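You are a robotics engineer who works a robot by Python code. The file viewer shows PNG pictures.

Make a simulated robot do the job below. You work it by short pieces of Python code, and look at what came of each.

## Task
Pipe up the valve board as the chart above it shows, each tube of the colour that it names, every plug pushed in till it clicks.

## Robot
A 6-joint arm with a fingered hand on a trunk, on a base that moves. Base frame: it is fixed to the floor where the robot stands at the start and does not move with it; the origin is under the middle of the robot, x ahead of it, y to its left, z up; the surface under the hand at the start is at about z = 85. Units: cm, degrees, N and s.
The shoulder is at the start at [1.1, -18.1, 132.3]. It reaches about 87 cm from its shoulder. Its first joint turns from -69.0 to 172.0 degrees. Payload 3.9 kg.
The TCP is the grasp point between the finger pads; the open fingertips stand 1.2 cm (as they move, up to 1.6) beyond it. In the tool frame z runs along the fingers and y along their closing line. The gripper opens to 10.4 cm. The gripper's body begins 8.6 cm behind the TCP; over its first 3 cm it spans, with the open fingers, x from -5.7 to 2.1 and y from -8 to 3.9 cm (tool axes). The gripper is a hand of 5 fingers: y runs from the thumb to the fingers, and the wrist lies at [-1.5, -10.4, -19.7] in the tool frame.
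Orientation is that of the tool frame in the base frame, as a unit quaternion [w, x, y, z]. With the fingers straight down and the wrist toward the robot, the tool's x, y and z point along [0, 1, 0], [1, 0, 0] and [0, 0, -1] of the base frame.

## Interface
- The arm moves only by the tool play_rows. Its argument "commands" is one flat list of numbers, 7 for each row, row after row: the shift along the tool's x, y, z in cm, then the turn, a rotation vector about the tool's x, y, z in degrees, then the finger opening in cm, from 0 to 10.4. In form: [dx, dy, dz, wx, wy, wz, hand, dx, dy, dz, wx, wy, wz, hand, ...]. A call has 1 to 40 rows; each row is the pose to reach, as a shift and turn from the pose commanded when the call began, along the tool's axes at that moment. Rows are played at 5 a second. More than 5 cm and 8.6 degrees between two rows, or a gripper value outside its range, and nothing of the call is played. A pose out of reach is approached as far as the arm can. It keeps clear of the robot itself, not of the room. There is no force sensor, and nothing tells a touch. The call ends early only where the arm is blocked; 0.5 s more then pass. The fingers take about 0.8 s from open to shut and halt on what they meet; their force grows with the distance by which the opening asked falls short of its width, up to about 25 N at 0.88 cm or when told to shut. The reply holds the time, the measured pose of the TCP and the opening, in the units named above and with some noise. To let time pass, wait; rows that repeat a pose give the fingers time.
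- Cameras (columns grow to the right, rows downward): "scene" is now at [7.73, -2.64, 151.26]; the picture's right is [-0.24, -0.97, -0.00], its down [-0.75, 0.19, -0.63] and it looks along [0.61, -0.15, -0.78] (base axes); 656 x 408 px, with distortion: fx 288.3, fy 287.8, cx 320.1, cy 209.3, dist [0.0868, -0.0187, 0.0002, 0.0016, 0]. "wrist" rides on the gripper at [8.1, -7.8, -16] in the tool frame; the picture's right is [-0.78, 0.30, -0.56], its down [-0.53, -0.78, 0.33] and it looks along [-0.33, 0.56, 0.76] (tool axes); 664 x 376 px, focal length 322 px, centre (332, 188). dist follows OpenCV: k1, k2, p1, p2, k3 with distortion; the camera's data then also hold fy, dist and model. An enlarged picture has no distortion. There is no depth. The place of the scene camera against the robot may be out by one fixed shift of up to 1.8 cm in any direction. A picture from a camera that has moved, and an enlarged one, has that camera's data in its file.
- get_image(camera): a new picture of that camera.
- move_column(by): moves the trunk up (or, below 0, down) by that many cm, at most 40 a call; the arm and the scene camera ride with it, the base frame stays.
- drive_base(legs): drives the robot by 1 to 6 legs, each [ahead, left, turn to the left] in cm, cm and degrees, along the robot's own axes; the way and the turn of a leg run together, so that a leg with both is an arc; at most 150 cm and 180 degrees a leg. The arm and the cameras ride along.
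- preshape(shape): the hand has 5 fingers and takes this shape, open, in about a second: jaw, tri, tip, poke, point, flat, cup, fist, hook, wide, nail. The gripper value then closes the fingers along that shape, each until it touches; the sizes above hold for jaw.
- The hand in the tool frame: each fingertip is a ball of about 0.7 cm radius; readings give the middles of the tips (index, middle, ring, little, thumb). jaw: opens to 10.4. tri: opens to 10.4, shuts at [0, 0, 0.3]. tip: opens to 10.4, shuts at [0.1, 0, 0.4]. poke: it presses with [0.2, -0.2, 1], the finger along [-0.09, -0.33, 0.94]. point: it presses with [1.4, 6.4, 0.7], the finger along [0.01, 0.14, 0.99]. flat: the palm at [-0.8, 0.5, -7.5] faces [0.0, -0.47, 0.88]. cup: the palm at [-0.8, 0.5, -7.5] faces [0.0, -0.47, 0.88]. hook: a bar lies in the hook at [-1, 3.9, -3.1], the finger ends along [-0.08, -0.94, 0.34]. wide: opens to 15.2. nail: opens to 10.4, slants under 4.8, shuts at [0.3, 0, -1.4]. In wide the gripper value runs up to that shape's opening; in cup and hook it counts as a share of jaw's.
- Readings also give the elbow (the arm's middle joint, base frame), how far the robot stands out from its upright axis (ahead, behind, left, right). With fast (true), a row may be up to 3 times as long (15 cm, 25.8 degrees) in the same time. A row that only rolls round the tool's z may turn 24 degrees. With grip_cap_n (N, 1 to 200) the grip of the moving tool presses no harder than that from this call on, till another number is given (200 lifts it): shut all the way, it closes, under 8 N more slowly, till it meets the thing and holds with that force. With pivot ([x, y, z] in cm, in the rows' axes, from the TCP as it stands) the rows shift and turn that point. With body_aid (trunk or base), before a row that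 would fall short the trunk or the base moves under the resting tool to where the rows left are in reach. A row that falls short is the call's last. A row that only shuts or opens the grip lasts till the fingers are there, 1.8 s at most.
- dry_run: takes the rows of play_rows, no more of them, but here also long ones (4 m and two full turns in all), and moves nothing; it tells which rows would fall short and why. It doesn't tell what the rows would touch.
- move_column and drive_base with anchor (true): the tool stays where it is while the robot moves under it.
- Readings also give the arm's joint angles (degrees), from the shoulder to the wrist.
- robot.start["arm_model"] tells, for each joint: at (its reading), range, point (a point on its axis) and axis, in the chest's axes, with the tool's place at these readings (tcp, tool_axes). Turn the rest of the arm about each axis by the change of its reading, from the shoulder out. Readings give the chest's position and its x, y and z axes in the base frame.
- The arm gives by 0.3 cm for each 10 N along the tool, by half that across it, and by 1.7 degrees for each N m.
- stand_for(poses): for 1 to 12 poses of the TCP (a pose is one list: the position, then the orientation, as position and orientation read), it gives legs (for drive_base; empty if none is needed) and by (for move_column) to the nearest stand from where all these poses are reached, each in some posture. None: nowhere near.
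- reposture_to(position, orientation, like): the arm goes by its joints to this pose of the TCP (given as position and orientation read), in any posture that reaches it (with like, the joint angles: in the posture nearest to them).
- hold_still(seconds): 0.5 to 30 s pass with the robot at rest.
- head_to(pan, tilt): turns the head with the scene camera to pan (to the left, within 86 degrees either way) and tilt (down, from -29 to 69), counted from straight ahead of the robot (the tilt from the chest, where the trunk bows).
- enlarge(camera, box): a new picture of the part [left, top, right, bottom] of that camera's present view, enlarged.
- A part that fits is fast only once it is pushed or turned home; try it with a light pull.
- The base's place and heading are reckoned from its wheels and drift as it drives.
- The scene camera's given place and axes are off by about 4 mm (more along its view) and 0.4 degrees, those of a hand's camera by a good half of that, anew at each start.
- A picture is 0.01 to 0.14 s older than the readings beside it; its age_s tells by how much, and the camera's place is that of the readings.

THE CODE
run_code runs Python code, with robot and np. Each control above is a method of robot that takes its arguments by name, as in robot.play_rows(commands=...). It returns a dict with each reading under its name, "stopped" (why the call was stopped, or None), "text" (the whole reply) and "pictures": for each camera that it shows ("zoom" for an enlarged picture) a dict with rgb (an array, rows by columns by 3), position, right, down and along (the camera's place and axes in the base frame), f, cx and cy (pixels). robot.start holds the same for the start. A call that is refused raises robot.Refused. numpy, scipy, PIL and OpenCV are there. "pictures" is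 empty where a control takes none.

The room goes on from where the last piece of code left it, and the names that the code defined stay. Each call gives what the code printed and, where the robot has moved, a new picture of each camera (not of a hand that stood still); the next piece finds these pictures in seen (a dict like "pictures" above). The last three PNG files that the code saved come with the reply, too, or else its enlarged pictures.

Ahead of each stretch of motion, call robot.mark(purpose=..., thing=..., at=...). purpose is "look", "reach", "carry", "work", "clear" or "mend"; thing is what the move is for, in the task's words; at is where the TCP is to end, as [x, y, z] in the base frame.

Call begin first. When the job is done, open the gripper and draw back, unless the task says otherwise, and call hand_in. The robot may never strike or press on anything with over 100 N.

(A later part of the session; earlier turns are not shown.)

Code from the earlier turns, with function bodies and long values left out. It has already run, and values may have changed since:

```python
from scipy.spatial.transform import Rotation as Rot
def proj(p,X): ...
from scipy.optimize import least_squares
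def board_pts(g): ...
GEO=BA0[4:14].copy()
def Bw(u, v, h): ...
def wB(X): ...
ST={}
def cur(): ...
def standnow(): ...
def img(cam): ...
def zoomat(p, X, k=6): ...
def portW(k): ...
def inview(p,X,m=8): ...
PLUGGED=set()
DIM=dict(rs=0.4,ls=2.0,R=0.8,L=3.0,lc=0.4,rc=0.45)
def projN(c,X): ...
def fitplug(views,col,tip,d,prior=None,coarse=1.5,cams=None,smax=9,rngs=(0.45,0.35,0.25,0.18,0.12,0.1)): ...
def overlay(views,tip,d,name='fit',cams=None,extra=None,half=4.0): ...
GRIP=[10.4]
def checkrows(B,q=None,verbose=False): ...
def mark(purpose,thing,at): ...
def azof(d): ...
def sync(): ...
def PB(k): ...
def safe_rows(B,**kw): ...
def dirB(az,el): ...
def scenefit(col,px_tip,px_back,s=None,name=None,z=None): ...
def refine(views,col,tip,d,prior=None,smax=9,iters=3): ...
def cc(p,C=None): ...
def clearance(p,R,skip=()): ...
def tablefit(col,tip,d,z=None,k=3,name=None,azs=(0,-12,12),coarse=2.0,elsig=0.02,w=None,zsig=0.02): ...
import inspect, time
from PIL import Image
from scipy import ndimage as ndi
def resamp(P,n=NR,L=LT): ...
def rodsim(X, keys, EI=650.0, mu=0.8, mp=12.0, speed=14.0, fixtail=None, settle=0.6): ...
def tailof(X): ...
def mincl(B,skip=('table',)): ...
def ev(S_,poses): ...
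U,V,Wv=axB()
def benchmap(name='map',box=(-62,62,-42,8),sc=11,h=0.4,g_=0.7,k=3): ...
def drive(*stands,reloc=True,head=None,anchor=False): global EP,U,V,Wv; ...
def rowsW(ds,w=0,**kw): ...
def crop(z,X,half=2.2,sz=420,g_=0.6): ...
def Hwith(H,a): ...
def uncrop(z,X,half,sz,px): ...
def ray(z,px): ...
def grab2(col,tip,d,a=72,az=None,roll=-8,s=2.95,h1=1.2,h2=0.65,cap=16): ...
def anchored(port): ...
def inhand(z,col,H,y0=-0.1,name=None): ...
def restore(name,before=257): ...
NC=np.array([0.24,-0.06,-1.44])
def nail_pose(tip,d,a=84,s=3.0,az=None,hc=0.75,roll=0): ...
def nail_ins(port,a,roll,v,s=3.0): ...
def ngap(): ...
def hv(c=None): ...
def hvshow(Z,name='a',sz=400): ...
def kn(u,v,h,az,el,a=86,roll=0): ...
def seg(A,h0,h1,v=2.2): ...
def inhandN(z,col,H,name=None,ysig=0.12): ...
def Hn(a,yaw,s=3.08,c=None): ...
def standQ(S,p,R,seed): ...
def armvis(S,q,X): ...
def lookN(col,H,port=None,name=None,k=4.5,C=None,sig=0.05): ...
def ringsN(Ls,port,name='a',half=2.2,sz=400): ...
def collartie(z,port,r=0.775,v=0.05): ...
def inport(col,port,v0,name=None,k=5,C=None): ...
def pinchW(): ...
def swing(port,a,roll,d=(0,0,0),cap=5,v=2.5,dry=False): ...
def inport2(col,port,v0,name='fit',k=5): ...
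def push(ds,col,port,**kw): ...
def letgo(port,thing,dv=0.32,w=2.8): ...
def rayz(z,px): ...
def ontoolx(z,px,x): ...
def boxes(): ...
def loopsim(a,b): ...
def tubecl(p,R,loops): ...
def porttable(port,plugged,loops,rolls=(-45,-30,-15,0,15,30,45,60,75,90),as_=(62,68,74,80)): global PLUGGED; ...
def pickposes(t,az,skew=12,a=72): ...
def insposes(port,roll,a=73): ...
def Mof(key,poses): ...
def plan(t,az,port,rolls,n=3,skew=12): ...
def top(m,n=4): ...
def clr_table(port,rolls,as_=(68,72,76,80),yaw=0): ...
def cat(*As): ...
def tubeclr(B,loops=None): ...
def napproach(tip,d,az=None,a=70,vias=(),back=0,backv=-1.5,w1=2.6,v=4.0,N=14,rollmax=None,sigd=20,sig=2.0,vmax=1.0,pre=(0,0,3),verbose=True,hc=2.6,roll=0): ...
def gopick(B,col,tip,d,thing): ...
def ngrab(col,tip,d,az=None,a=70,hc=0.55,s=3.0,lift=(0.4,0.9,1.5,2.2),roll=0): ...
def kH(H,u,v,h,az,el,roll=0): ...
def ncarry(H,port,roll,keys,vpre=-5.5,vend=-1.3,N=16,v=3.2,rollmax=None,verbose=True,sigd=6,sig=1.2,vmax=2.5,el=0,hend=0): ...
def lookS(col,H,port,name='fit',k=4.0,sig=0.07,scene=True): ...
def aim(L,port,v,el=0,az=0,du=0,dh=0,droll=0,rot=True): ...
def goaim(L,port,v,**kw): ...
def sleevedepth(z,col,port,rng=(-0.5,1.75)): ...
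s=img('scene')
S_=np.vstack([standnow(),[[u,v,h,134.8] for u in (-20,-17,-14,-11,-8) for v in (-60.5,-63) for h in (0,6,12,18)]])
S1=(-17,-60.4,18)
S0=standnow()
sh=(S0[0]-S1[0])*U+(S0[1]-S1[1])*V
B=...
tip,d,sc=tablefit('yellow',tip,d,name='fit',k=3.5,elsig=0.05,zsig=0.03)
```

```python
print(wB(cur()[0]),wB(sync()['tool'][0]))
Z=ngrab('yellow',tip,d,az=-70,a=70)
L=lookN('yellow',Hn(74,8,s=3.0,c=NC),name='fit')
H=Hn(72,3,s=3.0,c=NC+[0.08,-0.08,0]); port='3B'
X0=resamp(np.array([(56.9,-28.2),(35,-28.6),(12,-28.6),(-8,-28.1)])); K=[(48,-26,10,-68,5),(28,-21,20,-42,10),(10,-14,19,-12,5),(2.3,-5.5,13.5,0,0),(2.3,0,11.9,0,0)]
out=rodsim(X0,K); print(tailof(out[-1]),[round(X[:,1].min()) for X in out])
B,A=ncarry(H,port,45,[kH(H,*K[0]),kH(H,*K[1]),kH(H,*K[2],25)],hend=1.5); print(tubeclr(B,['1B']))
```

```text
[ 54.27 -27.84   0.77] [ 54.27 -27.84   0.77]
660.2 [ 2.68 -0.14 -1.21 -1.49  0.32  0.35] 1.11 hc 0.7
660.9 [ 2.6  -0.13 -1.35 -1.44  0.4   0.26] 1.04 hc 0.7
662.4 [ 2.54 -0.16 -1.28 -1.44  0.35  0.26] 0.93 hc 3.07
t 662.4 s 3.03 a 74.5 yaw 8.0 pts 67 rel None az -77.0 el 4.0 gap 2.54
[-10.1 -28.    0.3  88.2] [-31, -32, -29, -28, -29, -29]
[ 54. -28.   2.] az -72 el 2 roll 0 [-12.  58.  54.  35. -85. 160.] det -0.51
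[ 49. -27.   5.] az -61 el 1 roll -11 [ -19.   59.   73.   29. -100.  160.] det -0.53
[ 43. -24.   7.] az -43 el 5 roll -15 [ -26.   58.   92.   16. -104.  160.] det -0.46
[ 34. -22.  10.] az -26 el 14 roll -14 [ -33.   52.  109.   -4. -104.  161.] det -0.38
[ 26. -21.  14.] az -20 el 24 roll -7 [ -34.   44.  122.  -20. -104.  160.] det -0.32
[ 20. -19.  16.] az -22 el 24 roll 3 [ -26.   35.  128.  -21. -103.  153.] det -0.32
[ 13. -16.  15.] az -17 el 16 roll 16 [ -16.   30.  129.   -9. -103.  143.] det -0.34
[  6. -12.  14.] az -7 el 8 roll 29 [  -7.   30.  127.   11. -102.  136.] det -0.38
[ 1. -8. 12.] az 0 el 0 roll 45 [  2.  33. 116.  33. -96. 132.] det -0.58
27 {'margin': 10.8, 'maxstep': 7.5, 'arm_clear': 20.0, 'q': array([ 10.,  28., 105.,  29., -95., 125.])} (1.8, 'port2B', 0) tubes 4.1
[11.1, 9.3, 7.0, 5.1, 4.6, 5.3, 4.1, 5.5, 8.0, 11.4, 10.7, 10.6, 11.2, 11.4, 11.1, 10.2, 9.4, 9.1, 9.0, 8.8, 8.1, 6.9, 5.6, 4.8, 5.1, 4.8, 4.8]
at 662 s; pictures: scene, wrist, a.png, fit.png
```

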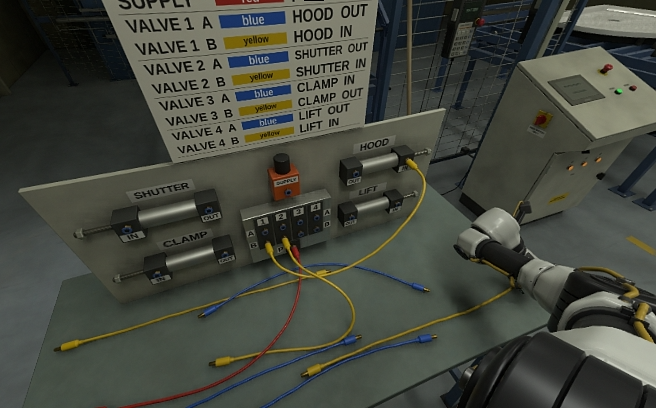

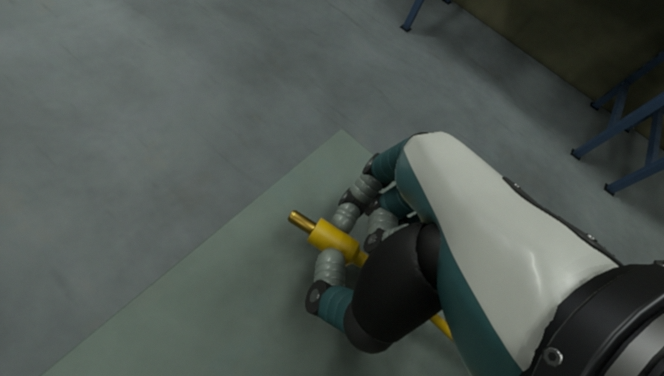

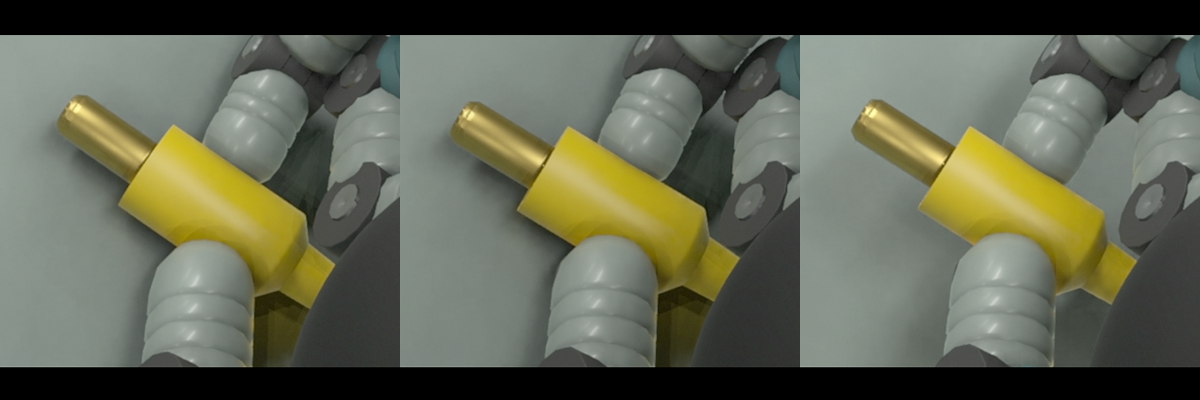

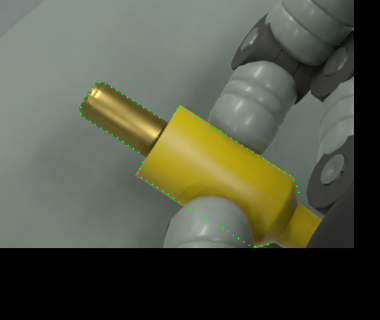

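```python
mark('carry','yellow tube to valve 3 B',B[-1,:3]); safe_rows(B,grip_cap_n=18); print(ngap())
L=lookS('yellow',H,port)
```

```text
27 rows; err uvh [-0.02 -0.11  0.03] ang 0.24 w 0.83 tcp [ 1.33 -4.26 10.81]
[ 2.51 -0.17 -1.39 -1.44  0.27  0.26]
t 669.0 s 3.11 a 81.7 yaw -0.6 pts [61, 0] rel [ 0.31 -0.91  0.44] (mono [ 0.31 -0.91  0.44] ) az -4.5 el 9.4 gap 2.51 ties (array([0.32, 0.55]), 0.68) (array([-0.01,  0.  ]), 1)
at 669 s; pictures: scene, wrist, fit.png
```

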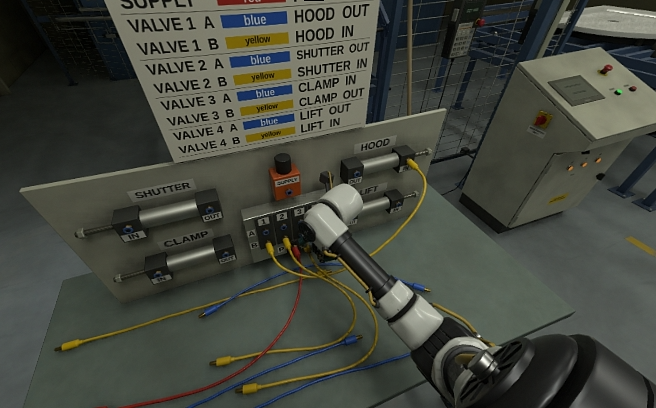

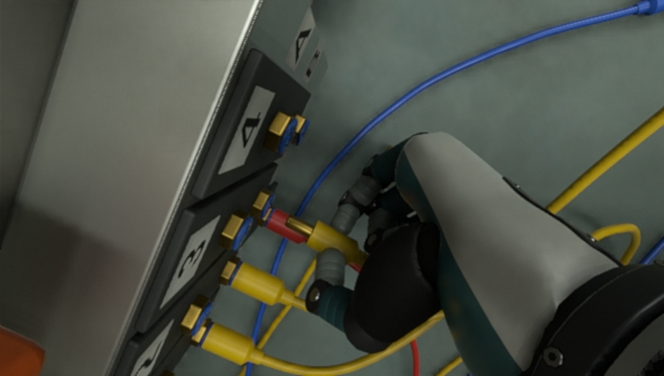

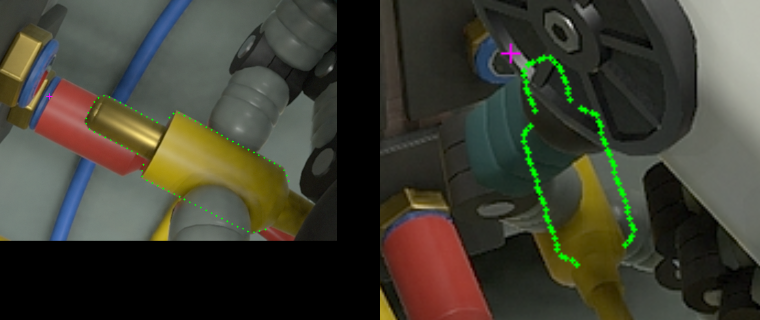

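```python
def collarpx(z,port,rng=0.4,r=0.775,v=0.05,ctr=(0,0)):
    c=cc(z); X=portW(port)+v*V; th=np.linspace(0,2*np.pi,100,endpoint=False); P=projN(c,X+r*(np.cos(th)[:,None]*U+np.sin(th)[:,None]*Wv)); sc=c['f']/((X-c['position'])@c['along'])
    T=np.roll(P,-1,0)-np.roll(P,1,0); N=np.c_[T[:,1],-T[:,0]]; N/=np.linalg.norm(N,axis=1)[:,None]; N*=np.sign(((P-P.mean(0))*N).sum(1))[:,None]
    fw=proj(c,X-V)-proj(c,X); fw/=np.linalg.norm(fw); k=N@fw>-0.15; P,N=P[k],N[k]
    im=z['rgb'].astype(np.float32); bl=ndi.gaussian_filter((im[...,2]-im[...,0])/(im.sum(2)+30),0.8); bl=np.clip((bl-0.04)/0.08,0,1); e=0.035*sc
    g_=np.arange(-rng,rng+.001,0.02)*sc; G=np.stack(np.meshgrid(g_,g_),-1).reshape(-1,2)+np.array(ctr)*sc; S=lambda Q:ndi.map_coordinates(bl,[Q[...,1],Q[...,0]],order=1)
    a_=S(P[None]+G[:,None]-e*N[None]); b_=S(P[None]+G[:,None]+e*N[None]); w=np.linalg.norm(T[k],axis=1)**0.3; s_=((a_*(1-b_)-0.5*b_)*w).sum(1)/w.sum(); i=s_.argmax(); kk_=s_>s_[i]-0.03
    return proj(c,X)+G[kk_].mean(0),float(s_[i]),sc
def tie3(w,port,dist=10.5,verbose=False):
    ob=[]; X0=portW(port)
    for k in board_pts(GEO):
        X=portW(k)
        if k in PLUGGED or np.linalg.norm(X-X0)>dist or not inview(w,X,22): continue
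        z=zoomat(w,X,6); px,s_,sc=collarpx(z,k)
        if s_>0.72: ob.append((z,X+0.05*V,px,sc,k,s_))
    if not ob: return np.zeros(3),[]
    def f(x):
        r=[]
        for z,X,px,sc,k,s_ in ob: r+=list((proj(cc(z),X-x)-px)/sc/(0.035 if k==port else 0.05))
        return np.r_[r,x/0.2]
    s=least_squares(f,np.zeros(3),loss='cauchy',f_scale=1.5); res_=np.linalg.norm(s.fun[:-3].reshape(-1,2),axis=1)
    return s.x,[(o[4],round(o[5],2),round(float(r),1)) for o,r in zip(ob,res_)]
def moved(z,off): z['position']=np.array(z['position'])+off; return z
def uvh(x): return np.round([x@U,x@V,x[2]],2)
def lookS(col,H,port,name='fit',k=4.0,sig=0.09,scene=True):
    w=sync(); p,R=cur(); off,tw=tie3(w,port); Cw,C=pinchW(); Cw=Cw+off; tipw=p+off+R@H[0]; dw=R@H[1]; X=portW(port); ctr=(tipw-2.2*dw+X)/2 if np.linalg.norm(tipw-X)<3.5 else tipw-1.5*dw
    z=moved(zoomat(w,ctr,k),off); z['tool']=(p+off,R)
    def pr(t,dd):
        e=(t-Cw)-((t-Cw)@dd)*dd; return [*(e/sig),((t-Cw)@dd-2.97)/0.25]
    cs_=[]
    for da in (0,-9,9):
        ry=tipw-cc(z)['position']; ax=np.cross(ry,dw); d0=Rot.from_rotvec(ax/np.linalg.norm(ax)*np.radians(da)).apply(dw)
        t_,d_,_=fitplug([z],col,Cw+np.linalg.norm(H[0]-C)*d0,d0,prior=pr,coarse=0.6,smax=4.6); t_,d_,info=refine([z],col,t_,d_,pr,smax=4.6,iters=2); cs_.append((int((np.abs(info['rr'])<0.04).sum()),t_,d_))
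    n,t_,d_=max(cs_,key=lambda c:c[0]); vs=[z]; good=[n]; r1=[(c[0],(wB(c[1])-PB(port)).round(2).tolist()) for c in cs_]; ts=None
    if scene:
        s=img('scene')
        if inview(s,tipw):
            zs=zoomat(s,ctr,6); vs=[z,zs]; good=[n,0]; sig=0.15; best_=None
            for _,t0_,d0 in cs_:
                a_,b_,_=fitplug([z,zs],col,t0_,d0,prior=pr,coarse=0.4,smax=9,rngs=(.3,.22,.15,.1)); a_,b_,info=refine([z,zs],col,a_,b_,pr,smax=9,iters=2); g2=[];i0=0
                for m in info['M']: g2.append(int((np.abs(info['rr'][i0:i0+len(m[1])])<0.04).sum())); i0+=len(m[1])
                if best_ is None or g2[0]+1.5*g2[1]>best_[0]: best_=(g2[0]+1.5*g2[1],a_,b_,g2)
            if best_[3][1]>=10 and best_[3][0]>0.75*n: _,t_,d_,good=best_
    tl,dl=R.T@(t_-off-p),R.T@d_; rel=wB(t_)-PB(port)
    print('t',ST['clock'],'s',round((tl-C)@dl,2),'a',round(np.degrees(np.arctan2(dl[0],dl[2])),1),'yaw',round(np.degrees(np.arcsin(dl[1])),1),'pts',good,'REL',rel,'az',round(azof(d_),1),'el',round(np.degrees(np.arcsin(d_[2])),1),'gap',ngap()[0],'\n   mono',r1,'off',uvh(off),tw)
    if name: overlay(vs,t_,d_,name,extra=[X],half=3.4)
    return dict(H=(tl,dl),tip=t_,d=d_,good=good,views=vs,rel=rel,off=off)
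t0=time.time(); L=lookS('yellow',H,port); print(time.time()-t0)
```

```text
t 669.0 s 2.99 a 76.5 yaw 1.7 pts [57, 26] REL [-0.18 -1.29  0.06] az -2.4 el 4.2 gap 2.51 
   mono [(62, [-0.01, -1.22, 0.51]), (61, [-0.03, -1.22, 0.44]), (62, [0.02, -1.23, 0.58])] off [0.05 0.2  0.08] [('2A', 0.74, 0.5), ('3A', 0.81, 0.5), ('4A', 0.72, 0.2)]
8.01669192314148
at 669 s; pictures: fit.png
```

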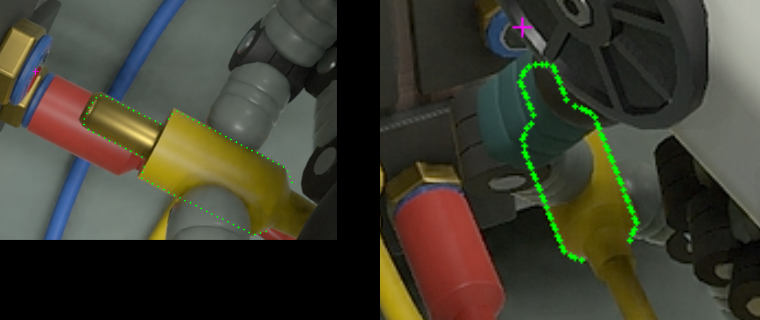

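```python
def axoff(L):
    C=pinchW()[1]; tl,dl=L['H']; e=(tl-C)-((tl-C)@dl)*dl; return e.round(2)
print(axoff(L))
mark('work','yellow tube plug into valve 3 B',cur()[0]+2.9*V)
r_=L['rel']; rowsW([(-r_[0]*0.6,(-0.35-r_[1])*0.55,-r_[2]*0.6),(-r_[0],-0.35-r_[1],-r_[2])]); L=lookS('yellow',L['H'],port); print(axoff(L))
```

```text
[-0.05  0.1   0.2 ]
t 669.8 s 3.03 a 76.8 yaw 1.5 pts [59, 25] REL [ 0.06 -0.24  0.11] az -2.5 el 4.5 gap 2.51 
   mono [(63, [0.19, -0.19, 0.43]), (62, [0.25, -0.21, 0.6]), (63, [0.27, -0.21, 0.66])] off [0.03 0.1  0.02] [('2A', 0.89, 0.4), ('3A', 0.94, 0.3), ('3B', 0.73, 8.7), ('4B', 0.91, 0.2)]
[-0.05  0.1   0.2 ]
at 670 s; pictures: scene, wrist, fit.png
```

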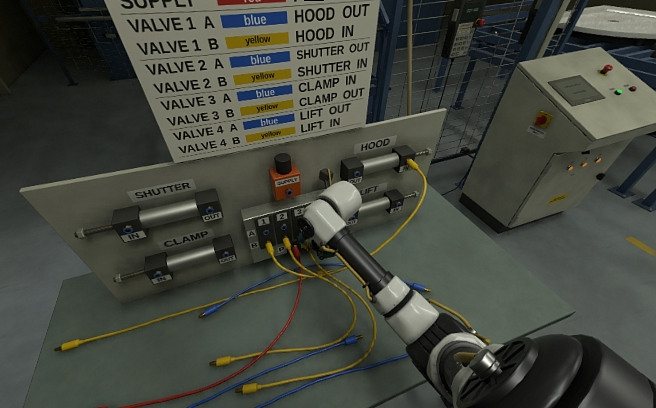

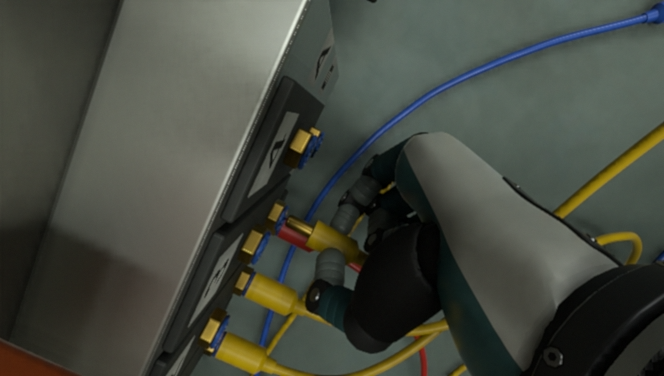

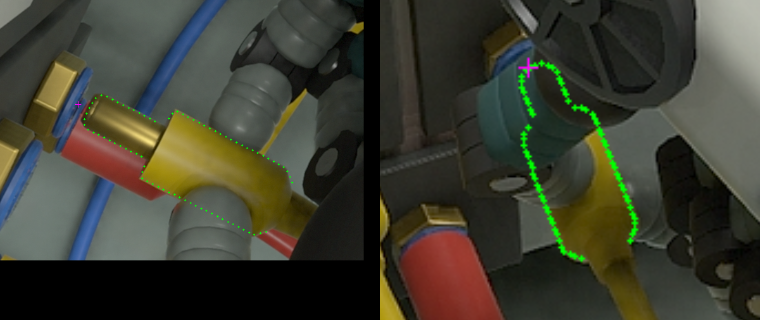

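```python
CV=[0.0]; sync(); v_ref=wB(cur()[0])[1]; Z=[]
def push(ds,col,port,**kw):
    rowsW(ds,**kw); CV[0]+=ds[-1][1]; w=sync(); off,tw=tie3(w,port); z=moved(zoomat(w,portW(port)-0.8*V,5),off); v=sleevedepth(z,col,port)
    print('t',ST['clock'],'depth',v,'off',uvh(off),len(tw),'cmd',round(CV[0],2),'moved',round(wB(cur()[0])[1]-v_ref,2),'pinch',wB(pinchW()[0]+off)-PB(port),ngap()); Z.append(crop(z,portW(port)-0.8*V,half=2.2,sz=400)); Image.fromarray(np.hstack(Z[-3:])).save('a.png'); return v[0]
push([(-0.07,0.1,-0.12),(-0.07,0.35,-0.12),(-0.06,0.6,-0.1)],'yellow',port)
```

```text
t 670.6 depth (-0.05, 0.79) off [ 0.07  0.21 -0.09] 2 cmd 0.6 moved 0.14 pinch [-0.01 -2.95 -0.1 ] [ 2.53 -0.2  -1.28 -1.46  0.42  0.25]
at 671 s; pictures: scene, wrist, a.png
```

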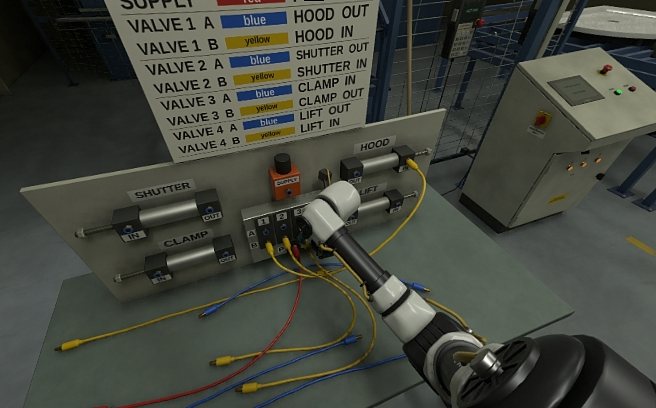

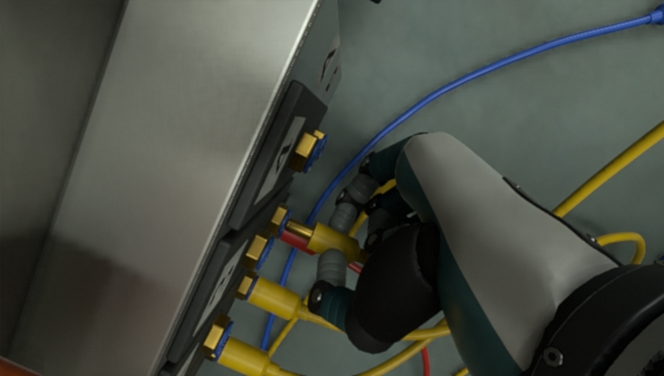

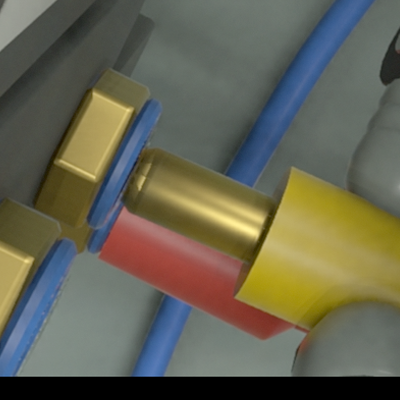

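```python
def facetilt(z,t,d,show=None):
    # signed tilt (deg) of the sleeve's front face to the line of sight; >0: face seen
    c=cc(z); F=t-DIM['ls']*d; ry=c['position']-F; dist=np.linalg.norm(ry); ry/=dist; e1=np.cross(d,ry); e1/=np.linalg.norm(e1); ax=np.cross(ry,e1); ax*=np.sign(ax@d); R_=DIM['R']
    xs=np.arange(-0.6,0.601,0.01); ls=np.arange(-0.85,0.851,0.01); P=projN(c,(F+ls[:,None,None]*e1+xs[None,:,None]*ax).reshape(-1,3)).reshape(len(ls),len(xs),2)
    im=np.stack([ndi.map_coordinates(z['rgb'][...,k].astype(np.float32),[P[...,1],P[...,0]],order=1) for k in range(3)],-1); G=np.linalg.norm(ndi.gaussian_filter(np.log(im+15),(1.0,1.2,0),order=(0,1,0)),axis=2); G=np.minimum(G,np.percentile(G,97))
    best_=[]; k1=abs(ls)<0.71; k2=k1&(abs(ls)>0.42); i1=np.nonzero(k1)[0]; i2=np.nonzero(k2)[0]
    for ph in np.arange(-25,35.1,0.5):
        b=-1
        for l0 in (-0.03,0,0.03):
          for sl in (-0.03,-0.015,0,0.015,0.03):
            sag=np.sqrt(np.clip(R_**2-(ls-l0)**2,0,None))*np.sin(np.radians(ph)); x0=np.arange(-0.2,0.201,0.01)[:,None]; smp=lambda X,ii:ndi.map_coordinates(G,[np.broadcast_to(ii,X.shape),(X+0.6)/0.01],order=1).mean(1)
            s_=smp(x0+(sl*ls-sag)[i1],i1)+(0.6*smp(x0+(sl*ls+sag)[i2],i2) if ph>1.5 else 0.6*smp(x0+(sl*ls-sag)[i2],i2)); b=max(b,s_.max())
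        best_.append((b,ph))
    o=np.array(best_); ph=o[o[:,0].argmax(),1]
    if show: Image.fromarray(np.hstack([(255*(im/255)**0.6).astype(np.uint8),np.repeat((255*G/G.max()).astype(np.uint8)[...,None],3,2)])).resize((3*2*len(xs),3*len(ls))).save(show+'.png')
    return float(ph),round(float(np.degrees(np.arcsin(d@ry))),1),ry
L=lookS('yellow',L['H'],port); z=moved(zoomat(sync(),L['tip']-1.6*L['d'],6),L['off']); t0=time.time(); print(facetilt(z,L['tip'],L['d'],'b'),time.time()-t0)
Image.fromarray(crop(z,portW(port)-1.0*V,half=1.6,sz=640)).save('a.png')
```

```text
t 670.6 s 2.83 a 76.8 yaw -2.7 pts [52, 26] REL [-0.09 -0.11 -0.02] az 0.5 el 7.2 gap 2.53 
   mono [(59, [0.06, -0.0, 0.4]), (59, [0.06, -0.0, 0.4]), (58, [0.05, 0.0, 0.37])] off [ 0.07  0.21 -0.09] [('3A', 0.97, 0.3), ('4B', 0.94, 0.2)]
(1.5, 10.5, array([ 0.14, -0.32,  0.94])) 0.994316816329956
at 671 s; pictures: fit.png, b.png, a.png
```

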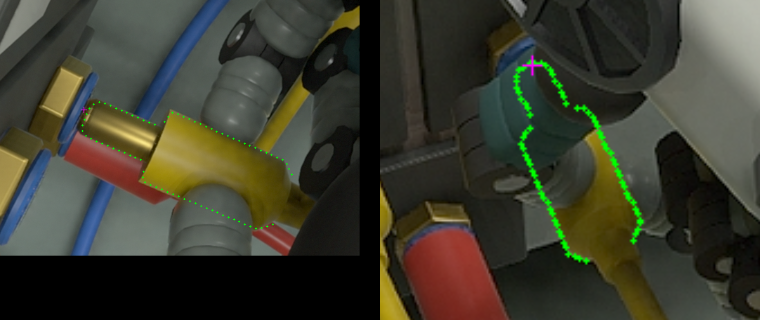

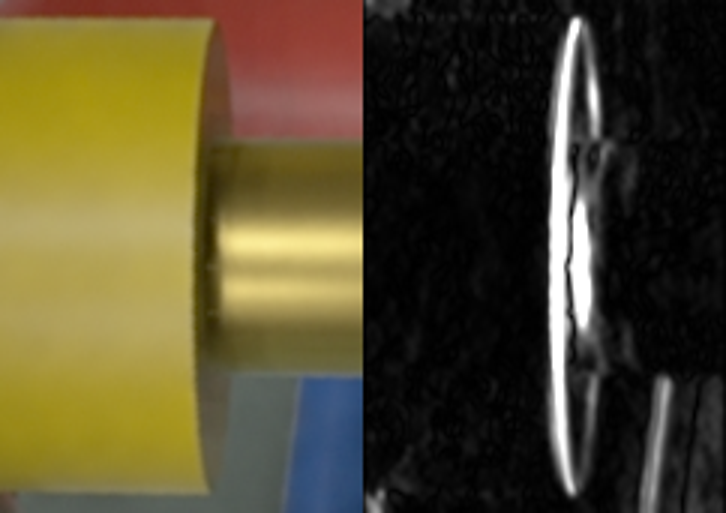

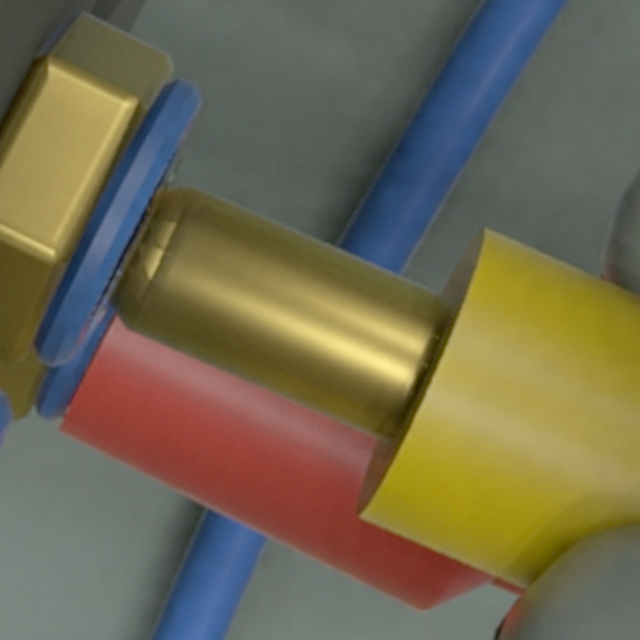

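```python
def facetilt(z,t,d,show=None):
    c=cc(z); F=t-DIM['ls']*d; ry=c['position']-F; ry/=np.linalg.norm(ry); e1=np.cross(d,ry); e1/=np.linalg.norm(e1); ax=np.cross(ry,e1); ax*=np.sign(ax@d); R_=DIM['R']; ph0=np.arcsin(d@ry)
    xs=np.arange(-0.8,0.601,0.01); ls=np.arange(-0.72,0.721,0.02); P=projN(c,(F+ls[:,None,None]*e1+xs[None,:,None]*ax).reshape(-1,3)).reshape(len(ls),len(xs),2)
    im=np.stack([ndi.map_coordinates(z['rgb'][...,k].astype(np.float32),[P[...,1],P[...,0]],order=1) for k in range(3)],-1); G=np.linalg.norm(ndi.gaussian_filter(np.log(im+15),(0.7,1.3,0),order=(0,1,0)),axis=2); pts=[]
    for l,g_ in zip(ls,G):
        xe=-np.sqrt(R_**2-l*l)*np.sin(ph0); k=(xs>xe-0.25)&(xs<xe+0.3); th=max(0.3*g_[k].max(),0.012); pk=[i for i in np.nonzero(k)[0] if 0<i<len(xs)-1 and g_[i]>=g_[i-1] and g_[i]>g_[i+1] and g_[i]>th]
        if pk: i=pk[0]; pts.append((l,xs[i]+0.01*0.5*(g_[i-1]-g_[i+1])/(g_[i-1]-2*g_[i]+g_[i+1])))
    pts=np.array(pts)
    if len(pts)<30: return None,0,ry
    f=lambda x:(x[0]+x[1]*pts[:,0]-np.sqrt(R_**2-pts[:,0]**2)*x[2]-pts[:,1])/0.006
    s=least_squares(f,[np.median(pts[:,1]),0,0],loss='soft_l1'); s=least_squares(f,s.x,loss='cauchy'); n=int((abs(s.fun)<2).sum())
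    return float(np.degrees(np.arcsin(np.clip(s.x[2],-1,1)))),n,ry
CO=np.array([-0.05,0.1,0.2])
def lookS(col,H,port,name='fit',k=4.0,sig=0.09,scene=True):
    w=sync(); p,R=cur(); off,tw=tie3(w,port); Cw,C=pinchW(); Cw=Cw+off+R@CO; tipw=p+off+R@H[0]; dw=R@H[1]; X=portW(port); ctr=(tipw-2.2*dw+X)/2 if np.linalg.norm(tipw-X)<3.5 else tipw-1.5*dw
    z=moved(zoomat(w,ctr,k),off); z['tool']=(p+off,R); PH=[]
    def pr(t,dd):
        e=(t-Cw)-((t-Cw)@dd)*dd; return [*(e/sig),((t-Cw)@dd-2.97)/0.25]+([(np.degrees(np.arcsin(dd@PH[1]))-PH[0])/0.25] if PH else [])
    cs_=[]
    for da in (0,-9,9):
        ry=tipw-cc(z)['position']; ax=np.cross(ry,dw); d0=Rot.from_rotvec(ax/np.linalg.norm(ax)*np.radians(da)).apply(dw)
        t_,d_,_=fitplug([z],col,Cw+np.linalg.norm(H[0]-C)*d0,d0,prior=pr,coarse=0.6,smax=4.6); t_,d_,info=refine([z],col,t_,d_,pr,smax=4.6,iters=2); cs_.append((int((np.abs(info['rr'])<0.04).sum()),t_,d_))
        if cs_[-1][0]>45: break
    n,t_,d_=max(cs_,key=lambda c:c[0]); z6=moved(zoomat(w,t_-1.6*d_-off,6),off); ph,nph,ry=facetilt(z6,t_,d_); ph0=np.degrees(np.arcsin(d_@ry))
    if ph is not None and nph>=40: PH[:]=[ph,ry]; t_,d_,info=refine([z],col,t_,d_,pr,smax=4.6,iters=3); n=int((np.abs(info['rr'])<0.04).sum())
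    vs=[z]; good=[n]; r1=(wB(t_)-PB(port)).round(2)
    if scene:
        s=img('scene')
        if inview(s,tipw):
            zs=zoomat(s,ctr,6); vs=[z,zs]; good=[n,0]; sig=0.15
            a_,b_,_=fitplug([z,zs],col,t_,d_,prior=pr,coarse=0.4,smax=9,rngs=(.3,.22,.15,.1)); a_,b_,info=refine([z,zs],col,a_,b_,pr,smax=9,iters=2); g2=[];i0=0
            for m in info['M']: g2.append(int((np.abs(info['rr'][i0:i0+len(m[1])])<0.04).sum())); i0+=len(m[1])
            if g2[1]>=10 and g2[0]>0.75*n and np.linalg.norm(a_-t_)<0.6: t_,d_,good=a_,b_,g2
    tl,dl=R.T@(t_-off-p),R.T@d_; rel=wB(t_)-PB(port); L=dict(H=(tl,dl),tip=t_,d=d_,good=good,views=vs,rel=rel,off=off)
    print('t',ST['clock'],'s',round((tl-C)@dl,2),'a',round(np.degrees(np.arctan2(dl[0],dl[2])),1),'yaw',round(np.degrees(np.arcsin(dl[1])),1),'pts',good,'REL',rel,'az',round(azof(d_),1),'el',round(np.degrees(np.arcsin(d_[2])),1),'gap',ngap()[0],'\n   mono',r1,'face',None if ph is None else round(ph,1),nph,'(sil',round(ph0,1),') axoff',axoff(L),'off',uvh(off),tw)
    if name: overlay(vs,t_,d_,name,extra=[X],half=3.4)
    return L
L=lookS('yellow',L['H'],port)
```

```text
t 670.6 s 2.86 a 71.7 yaw -0.2 pts [49, 25] REL [-0.18 -0.09 -0.27] az 2.3 el 1.9 gap 2.53 
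   mono [-0.13  0.03 -0.12] face 4.5 73 (sil 9.8 ) axoff [-0.07  0.14  0.21] off [ 0.07  0.21 -0.09] [('3A', 0.98, 0.3), ('4B', 0.94, 0.2)]
at 671 s; pictures: fit.png
```

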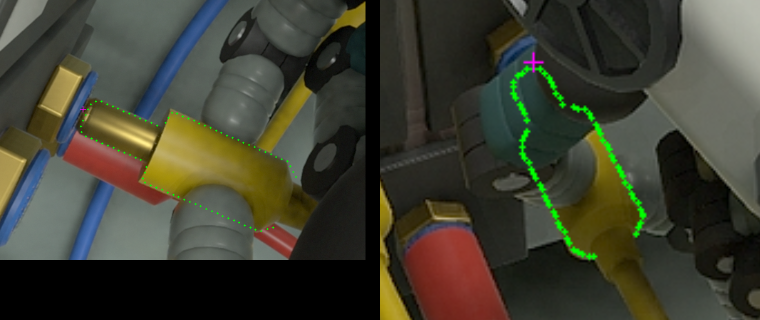

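```python
push([(0.03,-0.45,0.04),(0.16,-0.55,0.22),(0.16,-0.3,0.22),(0.16,-0.02,0.22)],'yellow',port)
```

```text
t 671.7 depth (0.16, 0.88) off [ 0.04  0.21 -0.  ] 4 cmd 0.58 moved 0.31 pinch [ 0.22 -2.75  0.23] [ 2.38 -0.21 -1.39 -1.52  0.52  0.28]
at 672 s; pictures: scene, wrist, a.png
```

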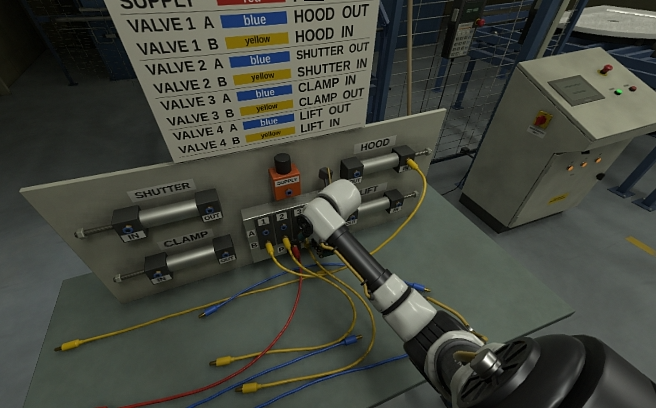

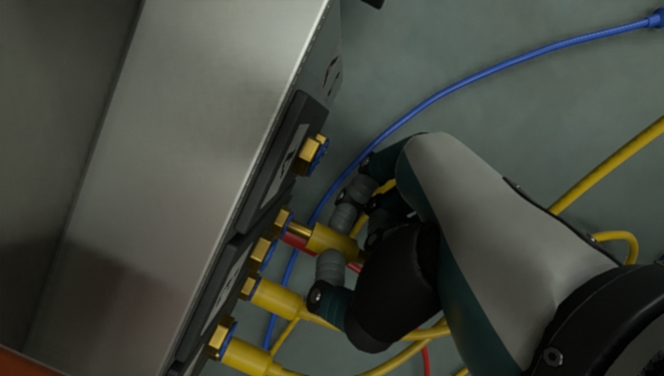

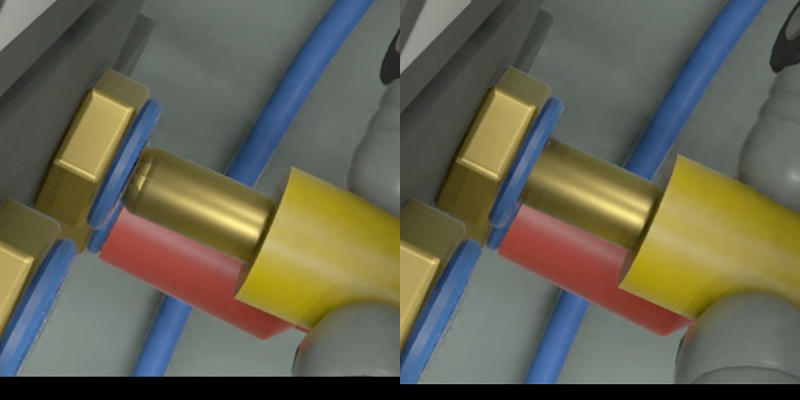

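```python
def inport3(col,port,v0,name='fit'):
    # plug whose tip sits in the port: depth, tilt
    w=sync(); p,R=cur(); off,tw=tie3(w,port); X=portW(port); z=moved(zoomat(w,X-1.7*V-off,4.5),off); PH=[]; zz=z; v,sc=sleevedepth(z,col,port); v0=v if sc>0.4 else v0
    pr=lambda t,d:[((t-0.5*v0*d-X)@U)/0.04,(t-0.5*v0*d-X)[2]/0.04,(d@U)/0.15,d[2]/0.15,((t-X)@V-v0)/0.08]+([(np.degrees(np.arcsin(d@PH[1]))-PH[0])/0.25] if PH else [])
    t_,d_,_=fitplug([z],col,X+v0*V,V,prior=pr,coarse=0.25,smax=4.6,rngs=(.3,.22,.15,.1)); t_,d_,info=refine([z],col,t_,d_,pr,iters=2,smax=4.6)
    ph,nph,ry=facetilt(moved(zoomat(w,t_-1.6*d_-off,6),off),t_,d_)
    if ph is not None and nph>=40: PH[:]=[ph,ry]; t_,d_,info=refine([z],col,t_,d_,pr,iters=3,smax=4.6)
    dl=R.T@d_; n=int((np.abs(info['rr'])<0.04).sum())
    if name: overlay([z],t_,d_,name,half=3.0)
    print('   depth',round((t_-X)@V,2),'az',round(azof(d_),1),'el',round(np.degrees(np.arcsin(d_[2])),1),'a',round(np.degrees(np.arctan2(dl[0],dl[2])),1),'pts',n,'face',None if ph is None else round(ph,1),nph,'pinch',wB(pinchW()[0]+off+R@CO)-PB(port))
    return dict(H=(R.T@(t_-off-p),dl),tip=t_,d=d_,views=[z],rel=wB(t_)-PB(port),good=[n],off=off)
v=push([(-0.05,0.2,0.03),(-0.1,0.4,0.05),(-0.12,0.6,0.05)],'yellow',port,grip_cap_n=25); L=inport3('yellow',port,v)
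```

```text
t 672.7 depth (0.83, 0.96) off [ 0.09  0.24 -0.1 ] 4 cmd 1.18 moved 0.94 pinch [ 0.06 -2.11  0.22] [ 2.36 -0.2  -1.39 -1.52  0.38  0.38]
   depth 0.84 az -0.7 el -1.1 a 71.6 pts 43 face 2.6 73 pinch [-0.01 -2.09  0.01]
at 673 s; pictures: scene, wrist, a.png, fit.png
```

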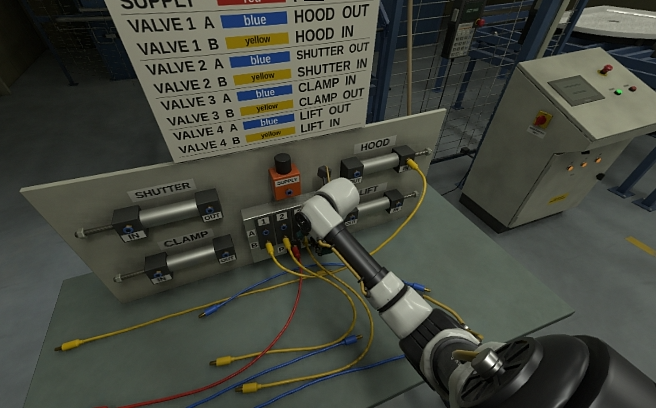

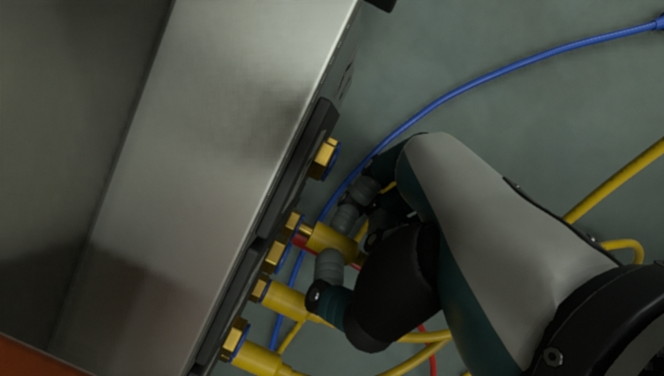

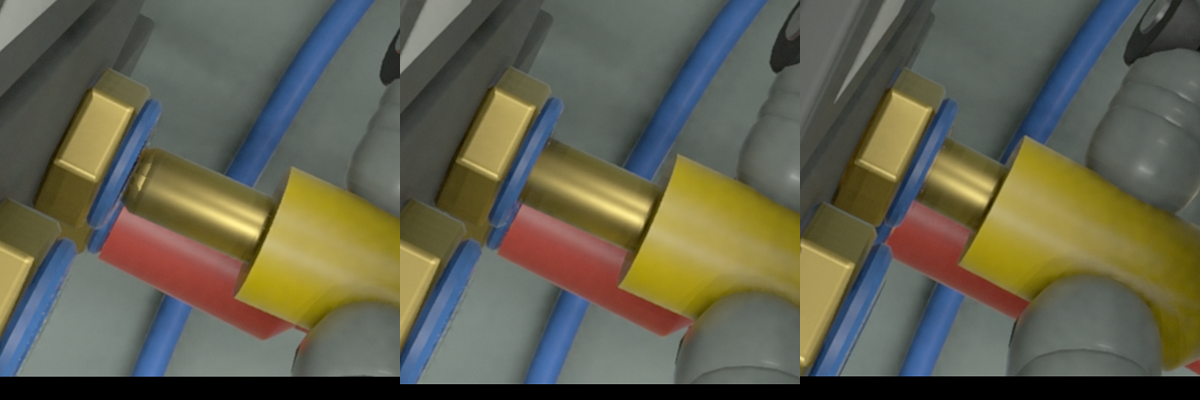

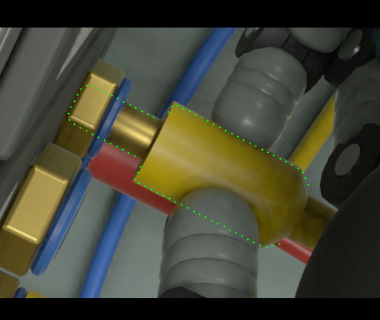

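```python
p,R=cur(); cl=clearance(p+0.85*V,R,skip=('port'+port,)); print(cl); assert cl[0][0]>0
push([(-0.02,0.3,0),(-0.04,0.6,-0.02),(-0.06,0.9,-0.02),(-0.08,1.15,-0.02),(-0.08,1.35,-0.02)],'yellow',port)
mvd=wB(cur()[0])[1]-v_ref; give=CV[0]-mvd; print('give',round(give,2))
if mvd>1.5: b=-(give+0.25); push([(0.03,b*0.4,0),(0.07,b*0.75,0),(0.1,b,0)],'yellow',port)
```

```text
[(1.1, 'port4B', 6), (1.5, 'port2A', 1)]
t 674.0 depth (1.57, 0.98) off [ 0.06  0.28 -0.11] 3 cmd 2.53 moved 1.75 pinch [ 0.07 -1.27  0.23] [ 2.39 -0.21 -1.39 -1.48  0.38  0.34]
give 0.78
t 675.0 depth (1.58, 0.98) off [ 0.04  0.2  -0.08] 3 cmd 1.5 moved 1.68 pinch [ 0.04 -1.39  0.24] [ 2.42 -0.23 -1.39 -1.51  0.38  0.43]
at 675 s; pictures: scene, wrist, a.png
```

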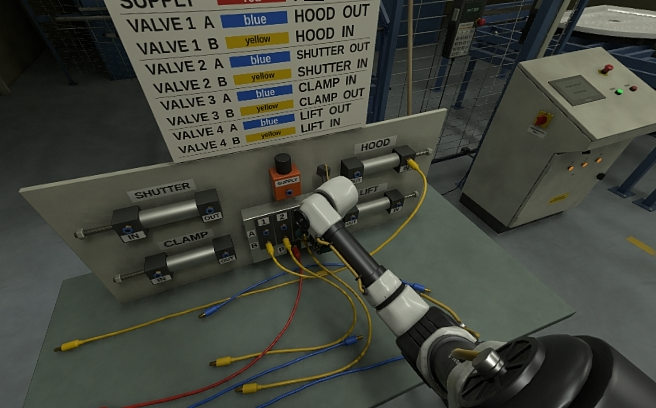

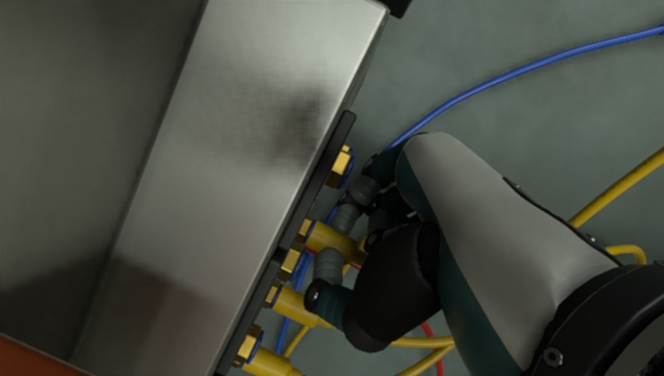

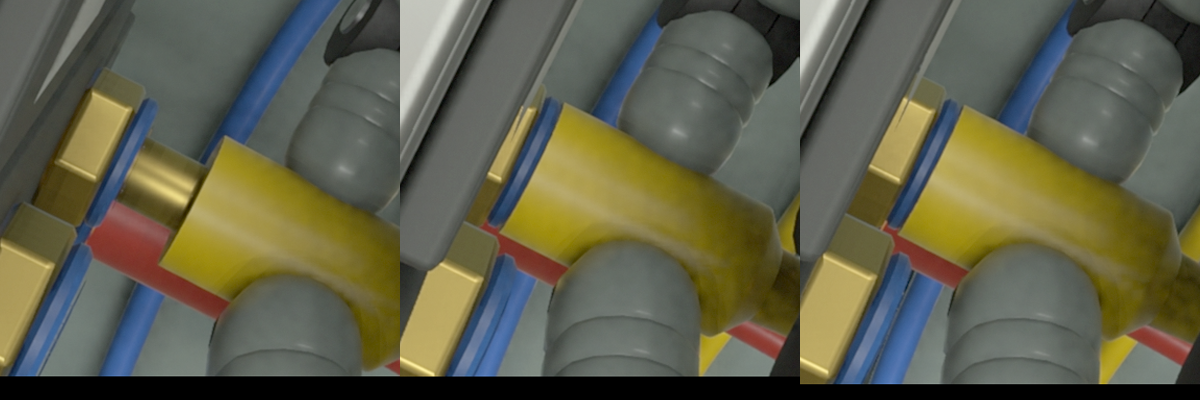

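```python
letgo('3B','yellow tube plug in valve 3 B',dv=0.18,w=2.2); benchmap()
s=img('scene'); tip,d,_=scenefit('yellow',(237,389),(262,386),s=s)
tip3,d3,_=scenefit('yellow',(208,363),(235,358),s=s)
plan(tuple(wB(tip)[:2].round(1)),round(azof(d)),'CLAMP_OUT',(45,55),skew=0)
plan(tuple(wB(tip3)[:2].round(1)),round(azof(d3)),'SHUT_IN',(20,45,65),skew=0)
```

```text
plug [-21.39 -25.55   0.75] az 73.6 score 0.95
plug [-25.78 -18.5    0.75] az 77.7 score 0.75
pick (np.float64(-21.4), np.float64(-25.6)) 74 best [-78. -66. -12. 127.] 50.0 n>10 215
   CLAMP_OUT 45 alone [-36.  -72.   36.  134.8] 33.0 both [([-36, -72, 24, 135], 23), ([-30, -72, 36, 135], 22), ([-36, -66, 24, 135], 18)]
   CLAMP_OUT 55 alone [-30.  -72.   36.  134.8] 32.0 both [([-36, -72, 24, 135], 25), ([-30, -72, 36, 135], 22), ([-36, -66, 24, 135], 18)]
pick (np.float64(-25.8), np.float64(-18.5)) 78 best [-72. -72.   0. 127.] 47.0 n>10 328
   SHUT_IN 20 alone [-78.  -72.   24.  134.8] 18.0 both [([-78, -66, 0, 135], 15), ([-72, -72, 12, 135], 14), ([-78, -60, -12, 135], 13)]
   SHUT_IN 45 alone [-72.  -72.   24.  134.8] 19.0 both [([-78, -66, 12, 135], 11), ([-84, -60, 12, 135], 11), ([-48, -72, 0, 135], 10)]
   SHUT_IN 65 alone [ -6.  -72.   36.  134.8] 21.0 both [([-36, -72, 36, 135], 18), ([-30, -72, 36, 135], 16), ([-48, -72, 24, 135], 15)]
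at 676 s; pictures: scene, wrist, map.png
```

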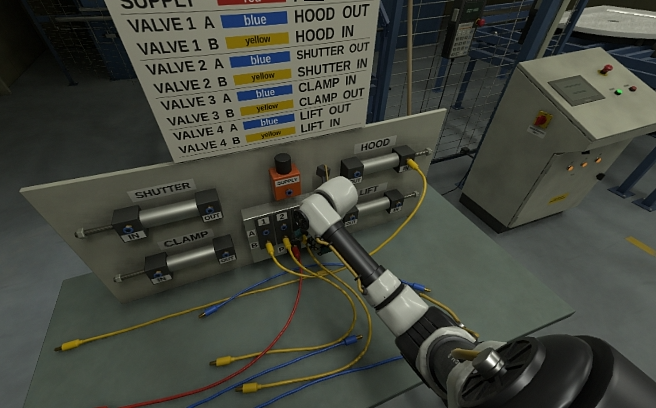

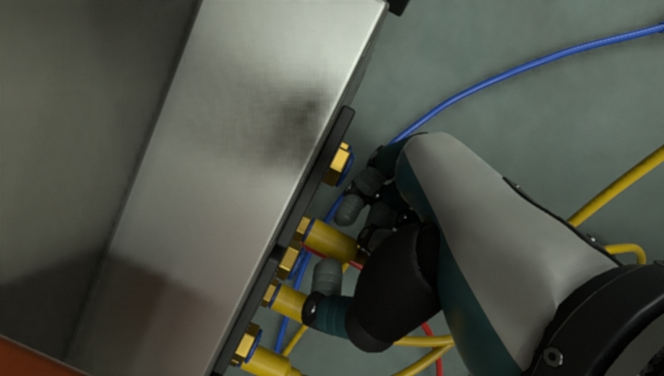

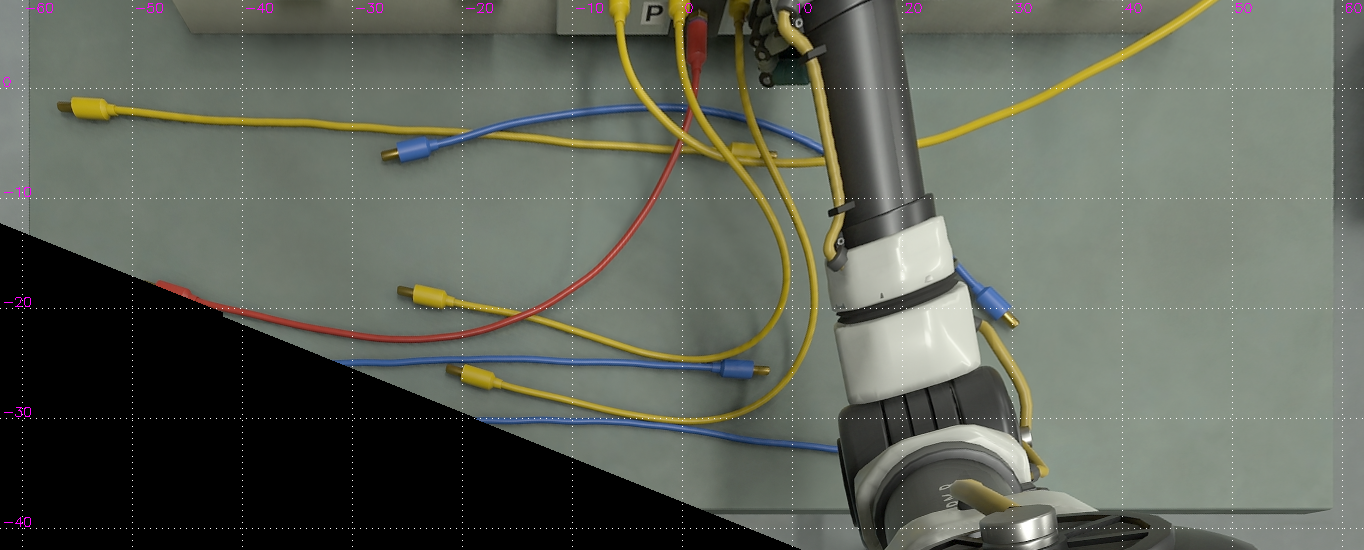

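```python
S_=np.array([[u,v,h,134.8] for u in (-42,-39,-36,-33,-30) for v in (-69,-72,-75) for h in (24,28,32,36,40)])
for r2 in (58,68):
    M,QQ=ev(S_,pickposes(wB(tip),74,0,a=70)+insposes('CLAMP_OUT',52,72)+pickposes(wB(tip3),78,0,a=70)+insposes('SHUT_IN',r2,72)+insposes('SHUT_IN',r2,82)); m=M.min(0)
    for i in np.argsort(-m)[:4]: print(r2,S_[i],M[:,i].round(0))
clr_table('CLAMP_OUT',(42,48,54,60),as_=(70,76)); clr_table('SHUT_IN',(50,58,68),as_=(70,76,82))
```

```text
58 [-30.  -72.   40.  134.8] [28. 15. 23. 37. 34. 31. 13. 14.  9.  9.]
58 [-30.  -75.   40.  134.8] [32. 17. 31. 37. 36. 35. 13. 15.  8. 11.]
58 [-33.  -75.   36.  134.8] [30. 16. 38. 35. 36. 37. 12. 15.  7. 10.]
58 [-33.  -72.   36.  134.8] [26. 13. 31. 36. 35. 32. 11. 13.  7.  8.]
68 [-30.  -75.   40.  134.8] [32. 17. 31. 37. 36. 35. 18. 24. 20. 18.]
68 [-33.  -75.   36.  134.8] [30. 16. 38. 35. 36. 37. 23. 22. 17. 16.]
68 [-30.  -75.   36.  134.8] [34. 26. 35. 34. 31. 35. 20. 22. 15. 16.]
68 [-30.  -72.   36.  134.8] [31. 23. 31. 34. 29. 32. 18. 20. 16. 15.]
CLAMP_OUT 70 [(42, 0.3, 'SHUT', 'cam'), (48, 1.6, 'CLAMP', 5), (54, 1.6, 'CLAMP', 5), (60, 1.3, 'supply', 'cam')]
CLAMP_OUT 76 [(42, 0.0, 'SHUT', 'cam'), (48, 0.1, 'board', 'cam'), (54, 0.1, 'board', 'cam'), (60, 0.1, 'board', 'cam')]
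SHUT_IN 70 [(50, 1.6, 'SHUT', 5), (58, 1.6, 'SHUT', 5), (68, 1.6, 'SHUT', 5)]
SHUT_IN 76 [(50, 1.5, 'SHUT', 5), (58, 0.1, 'chart', 'cam'), (68, 0.1, 'chart', 'cam')]
SHUT_IN 82 [(50, 1.2, 'SHUT', 7), (58, 0.0, 'chart', 'cam'), (68, 0.0, 'chart', 'cam')]
at 676 s; pictures: none, as the robot has not moved
```

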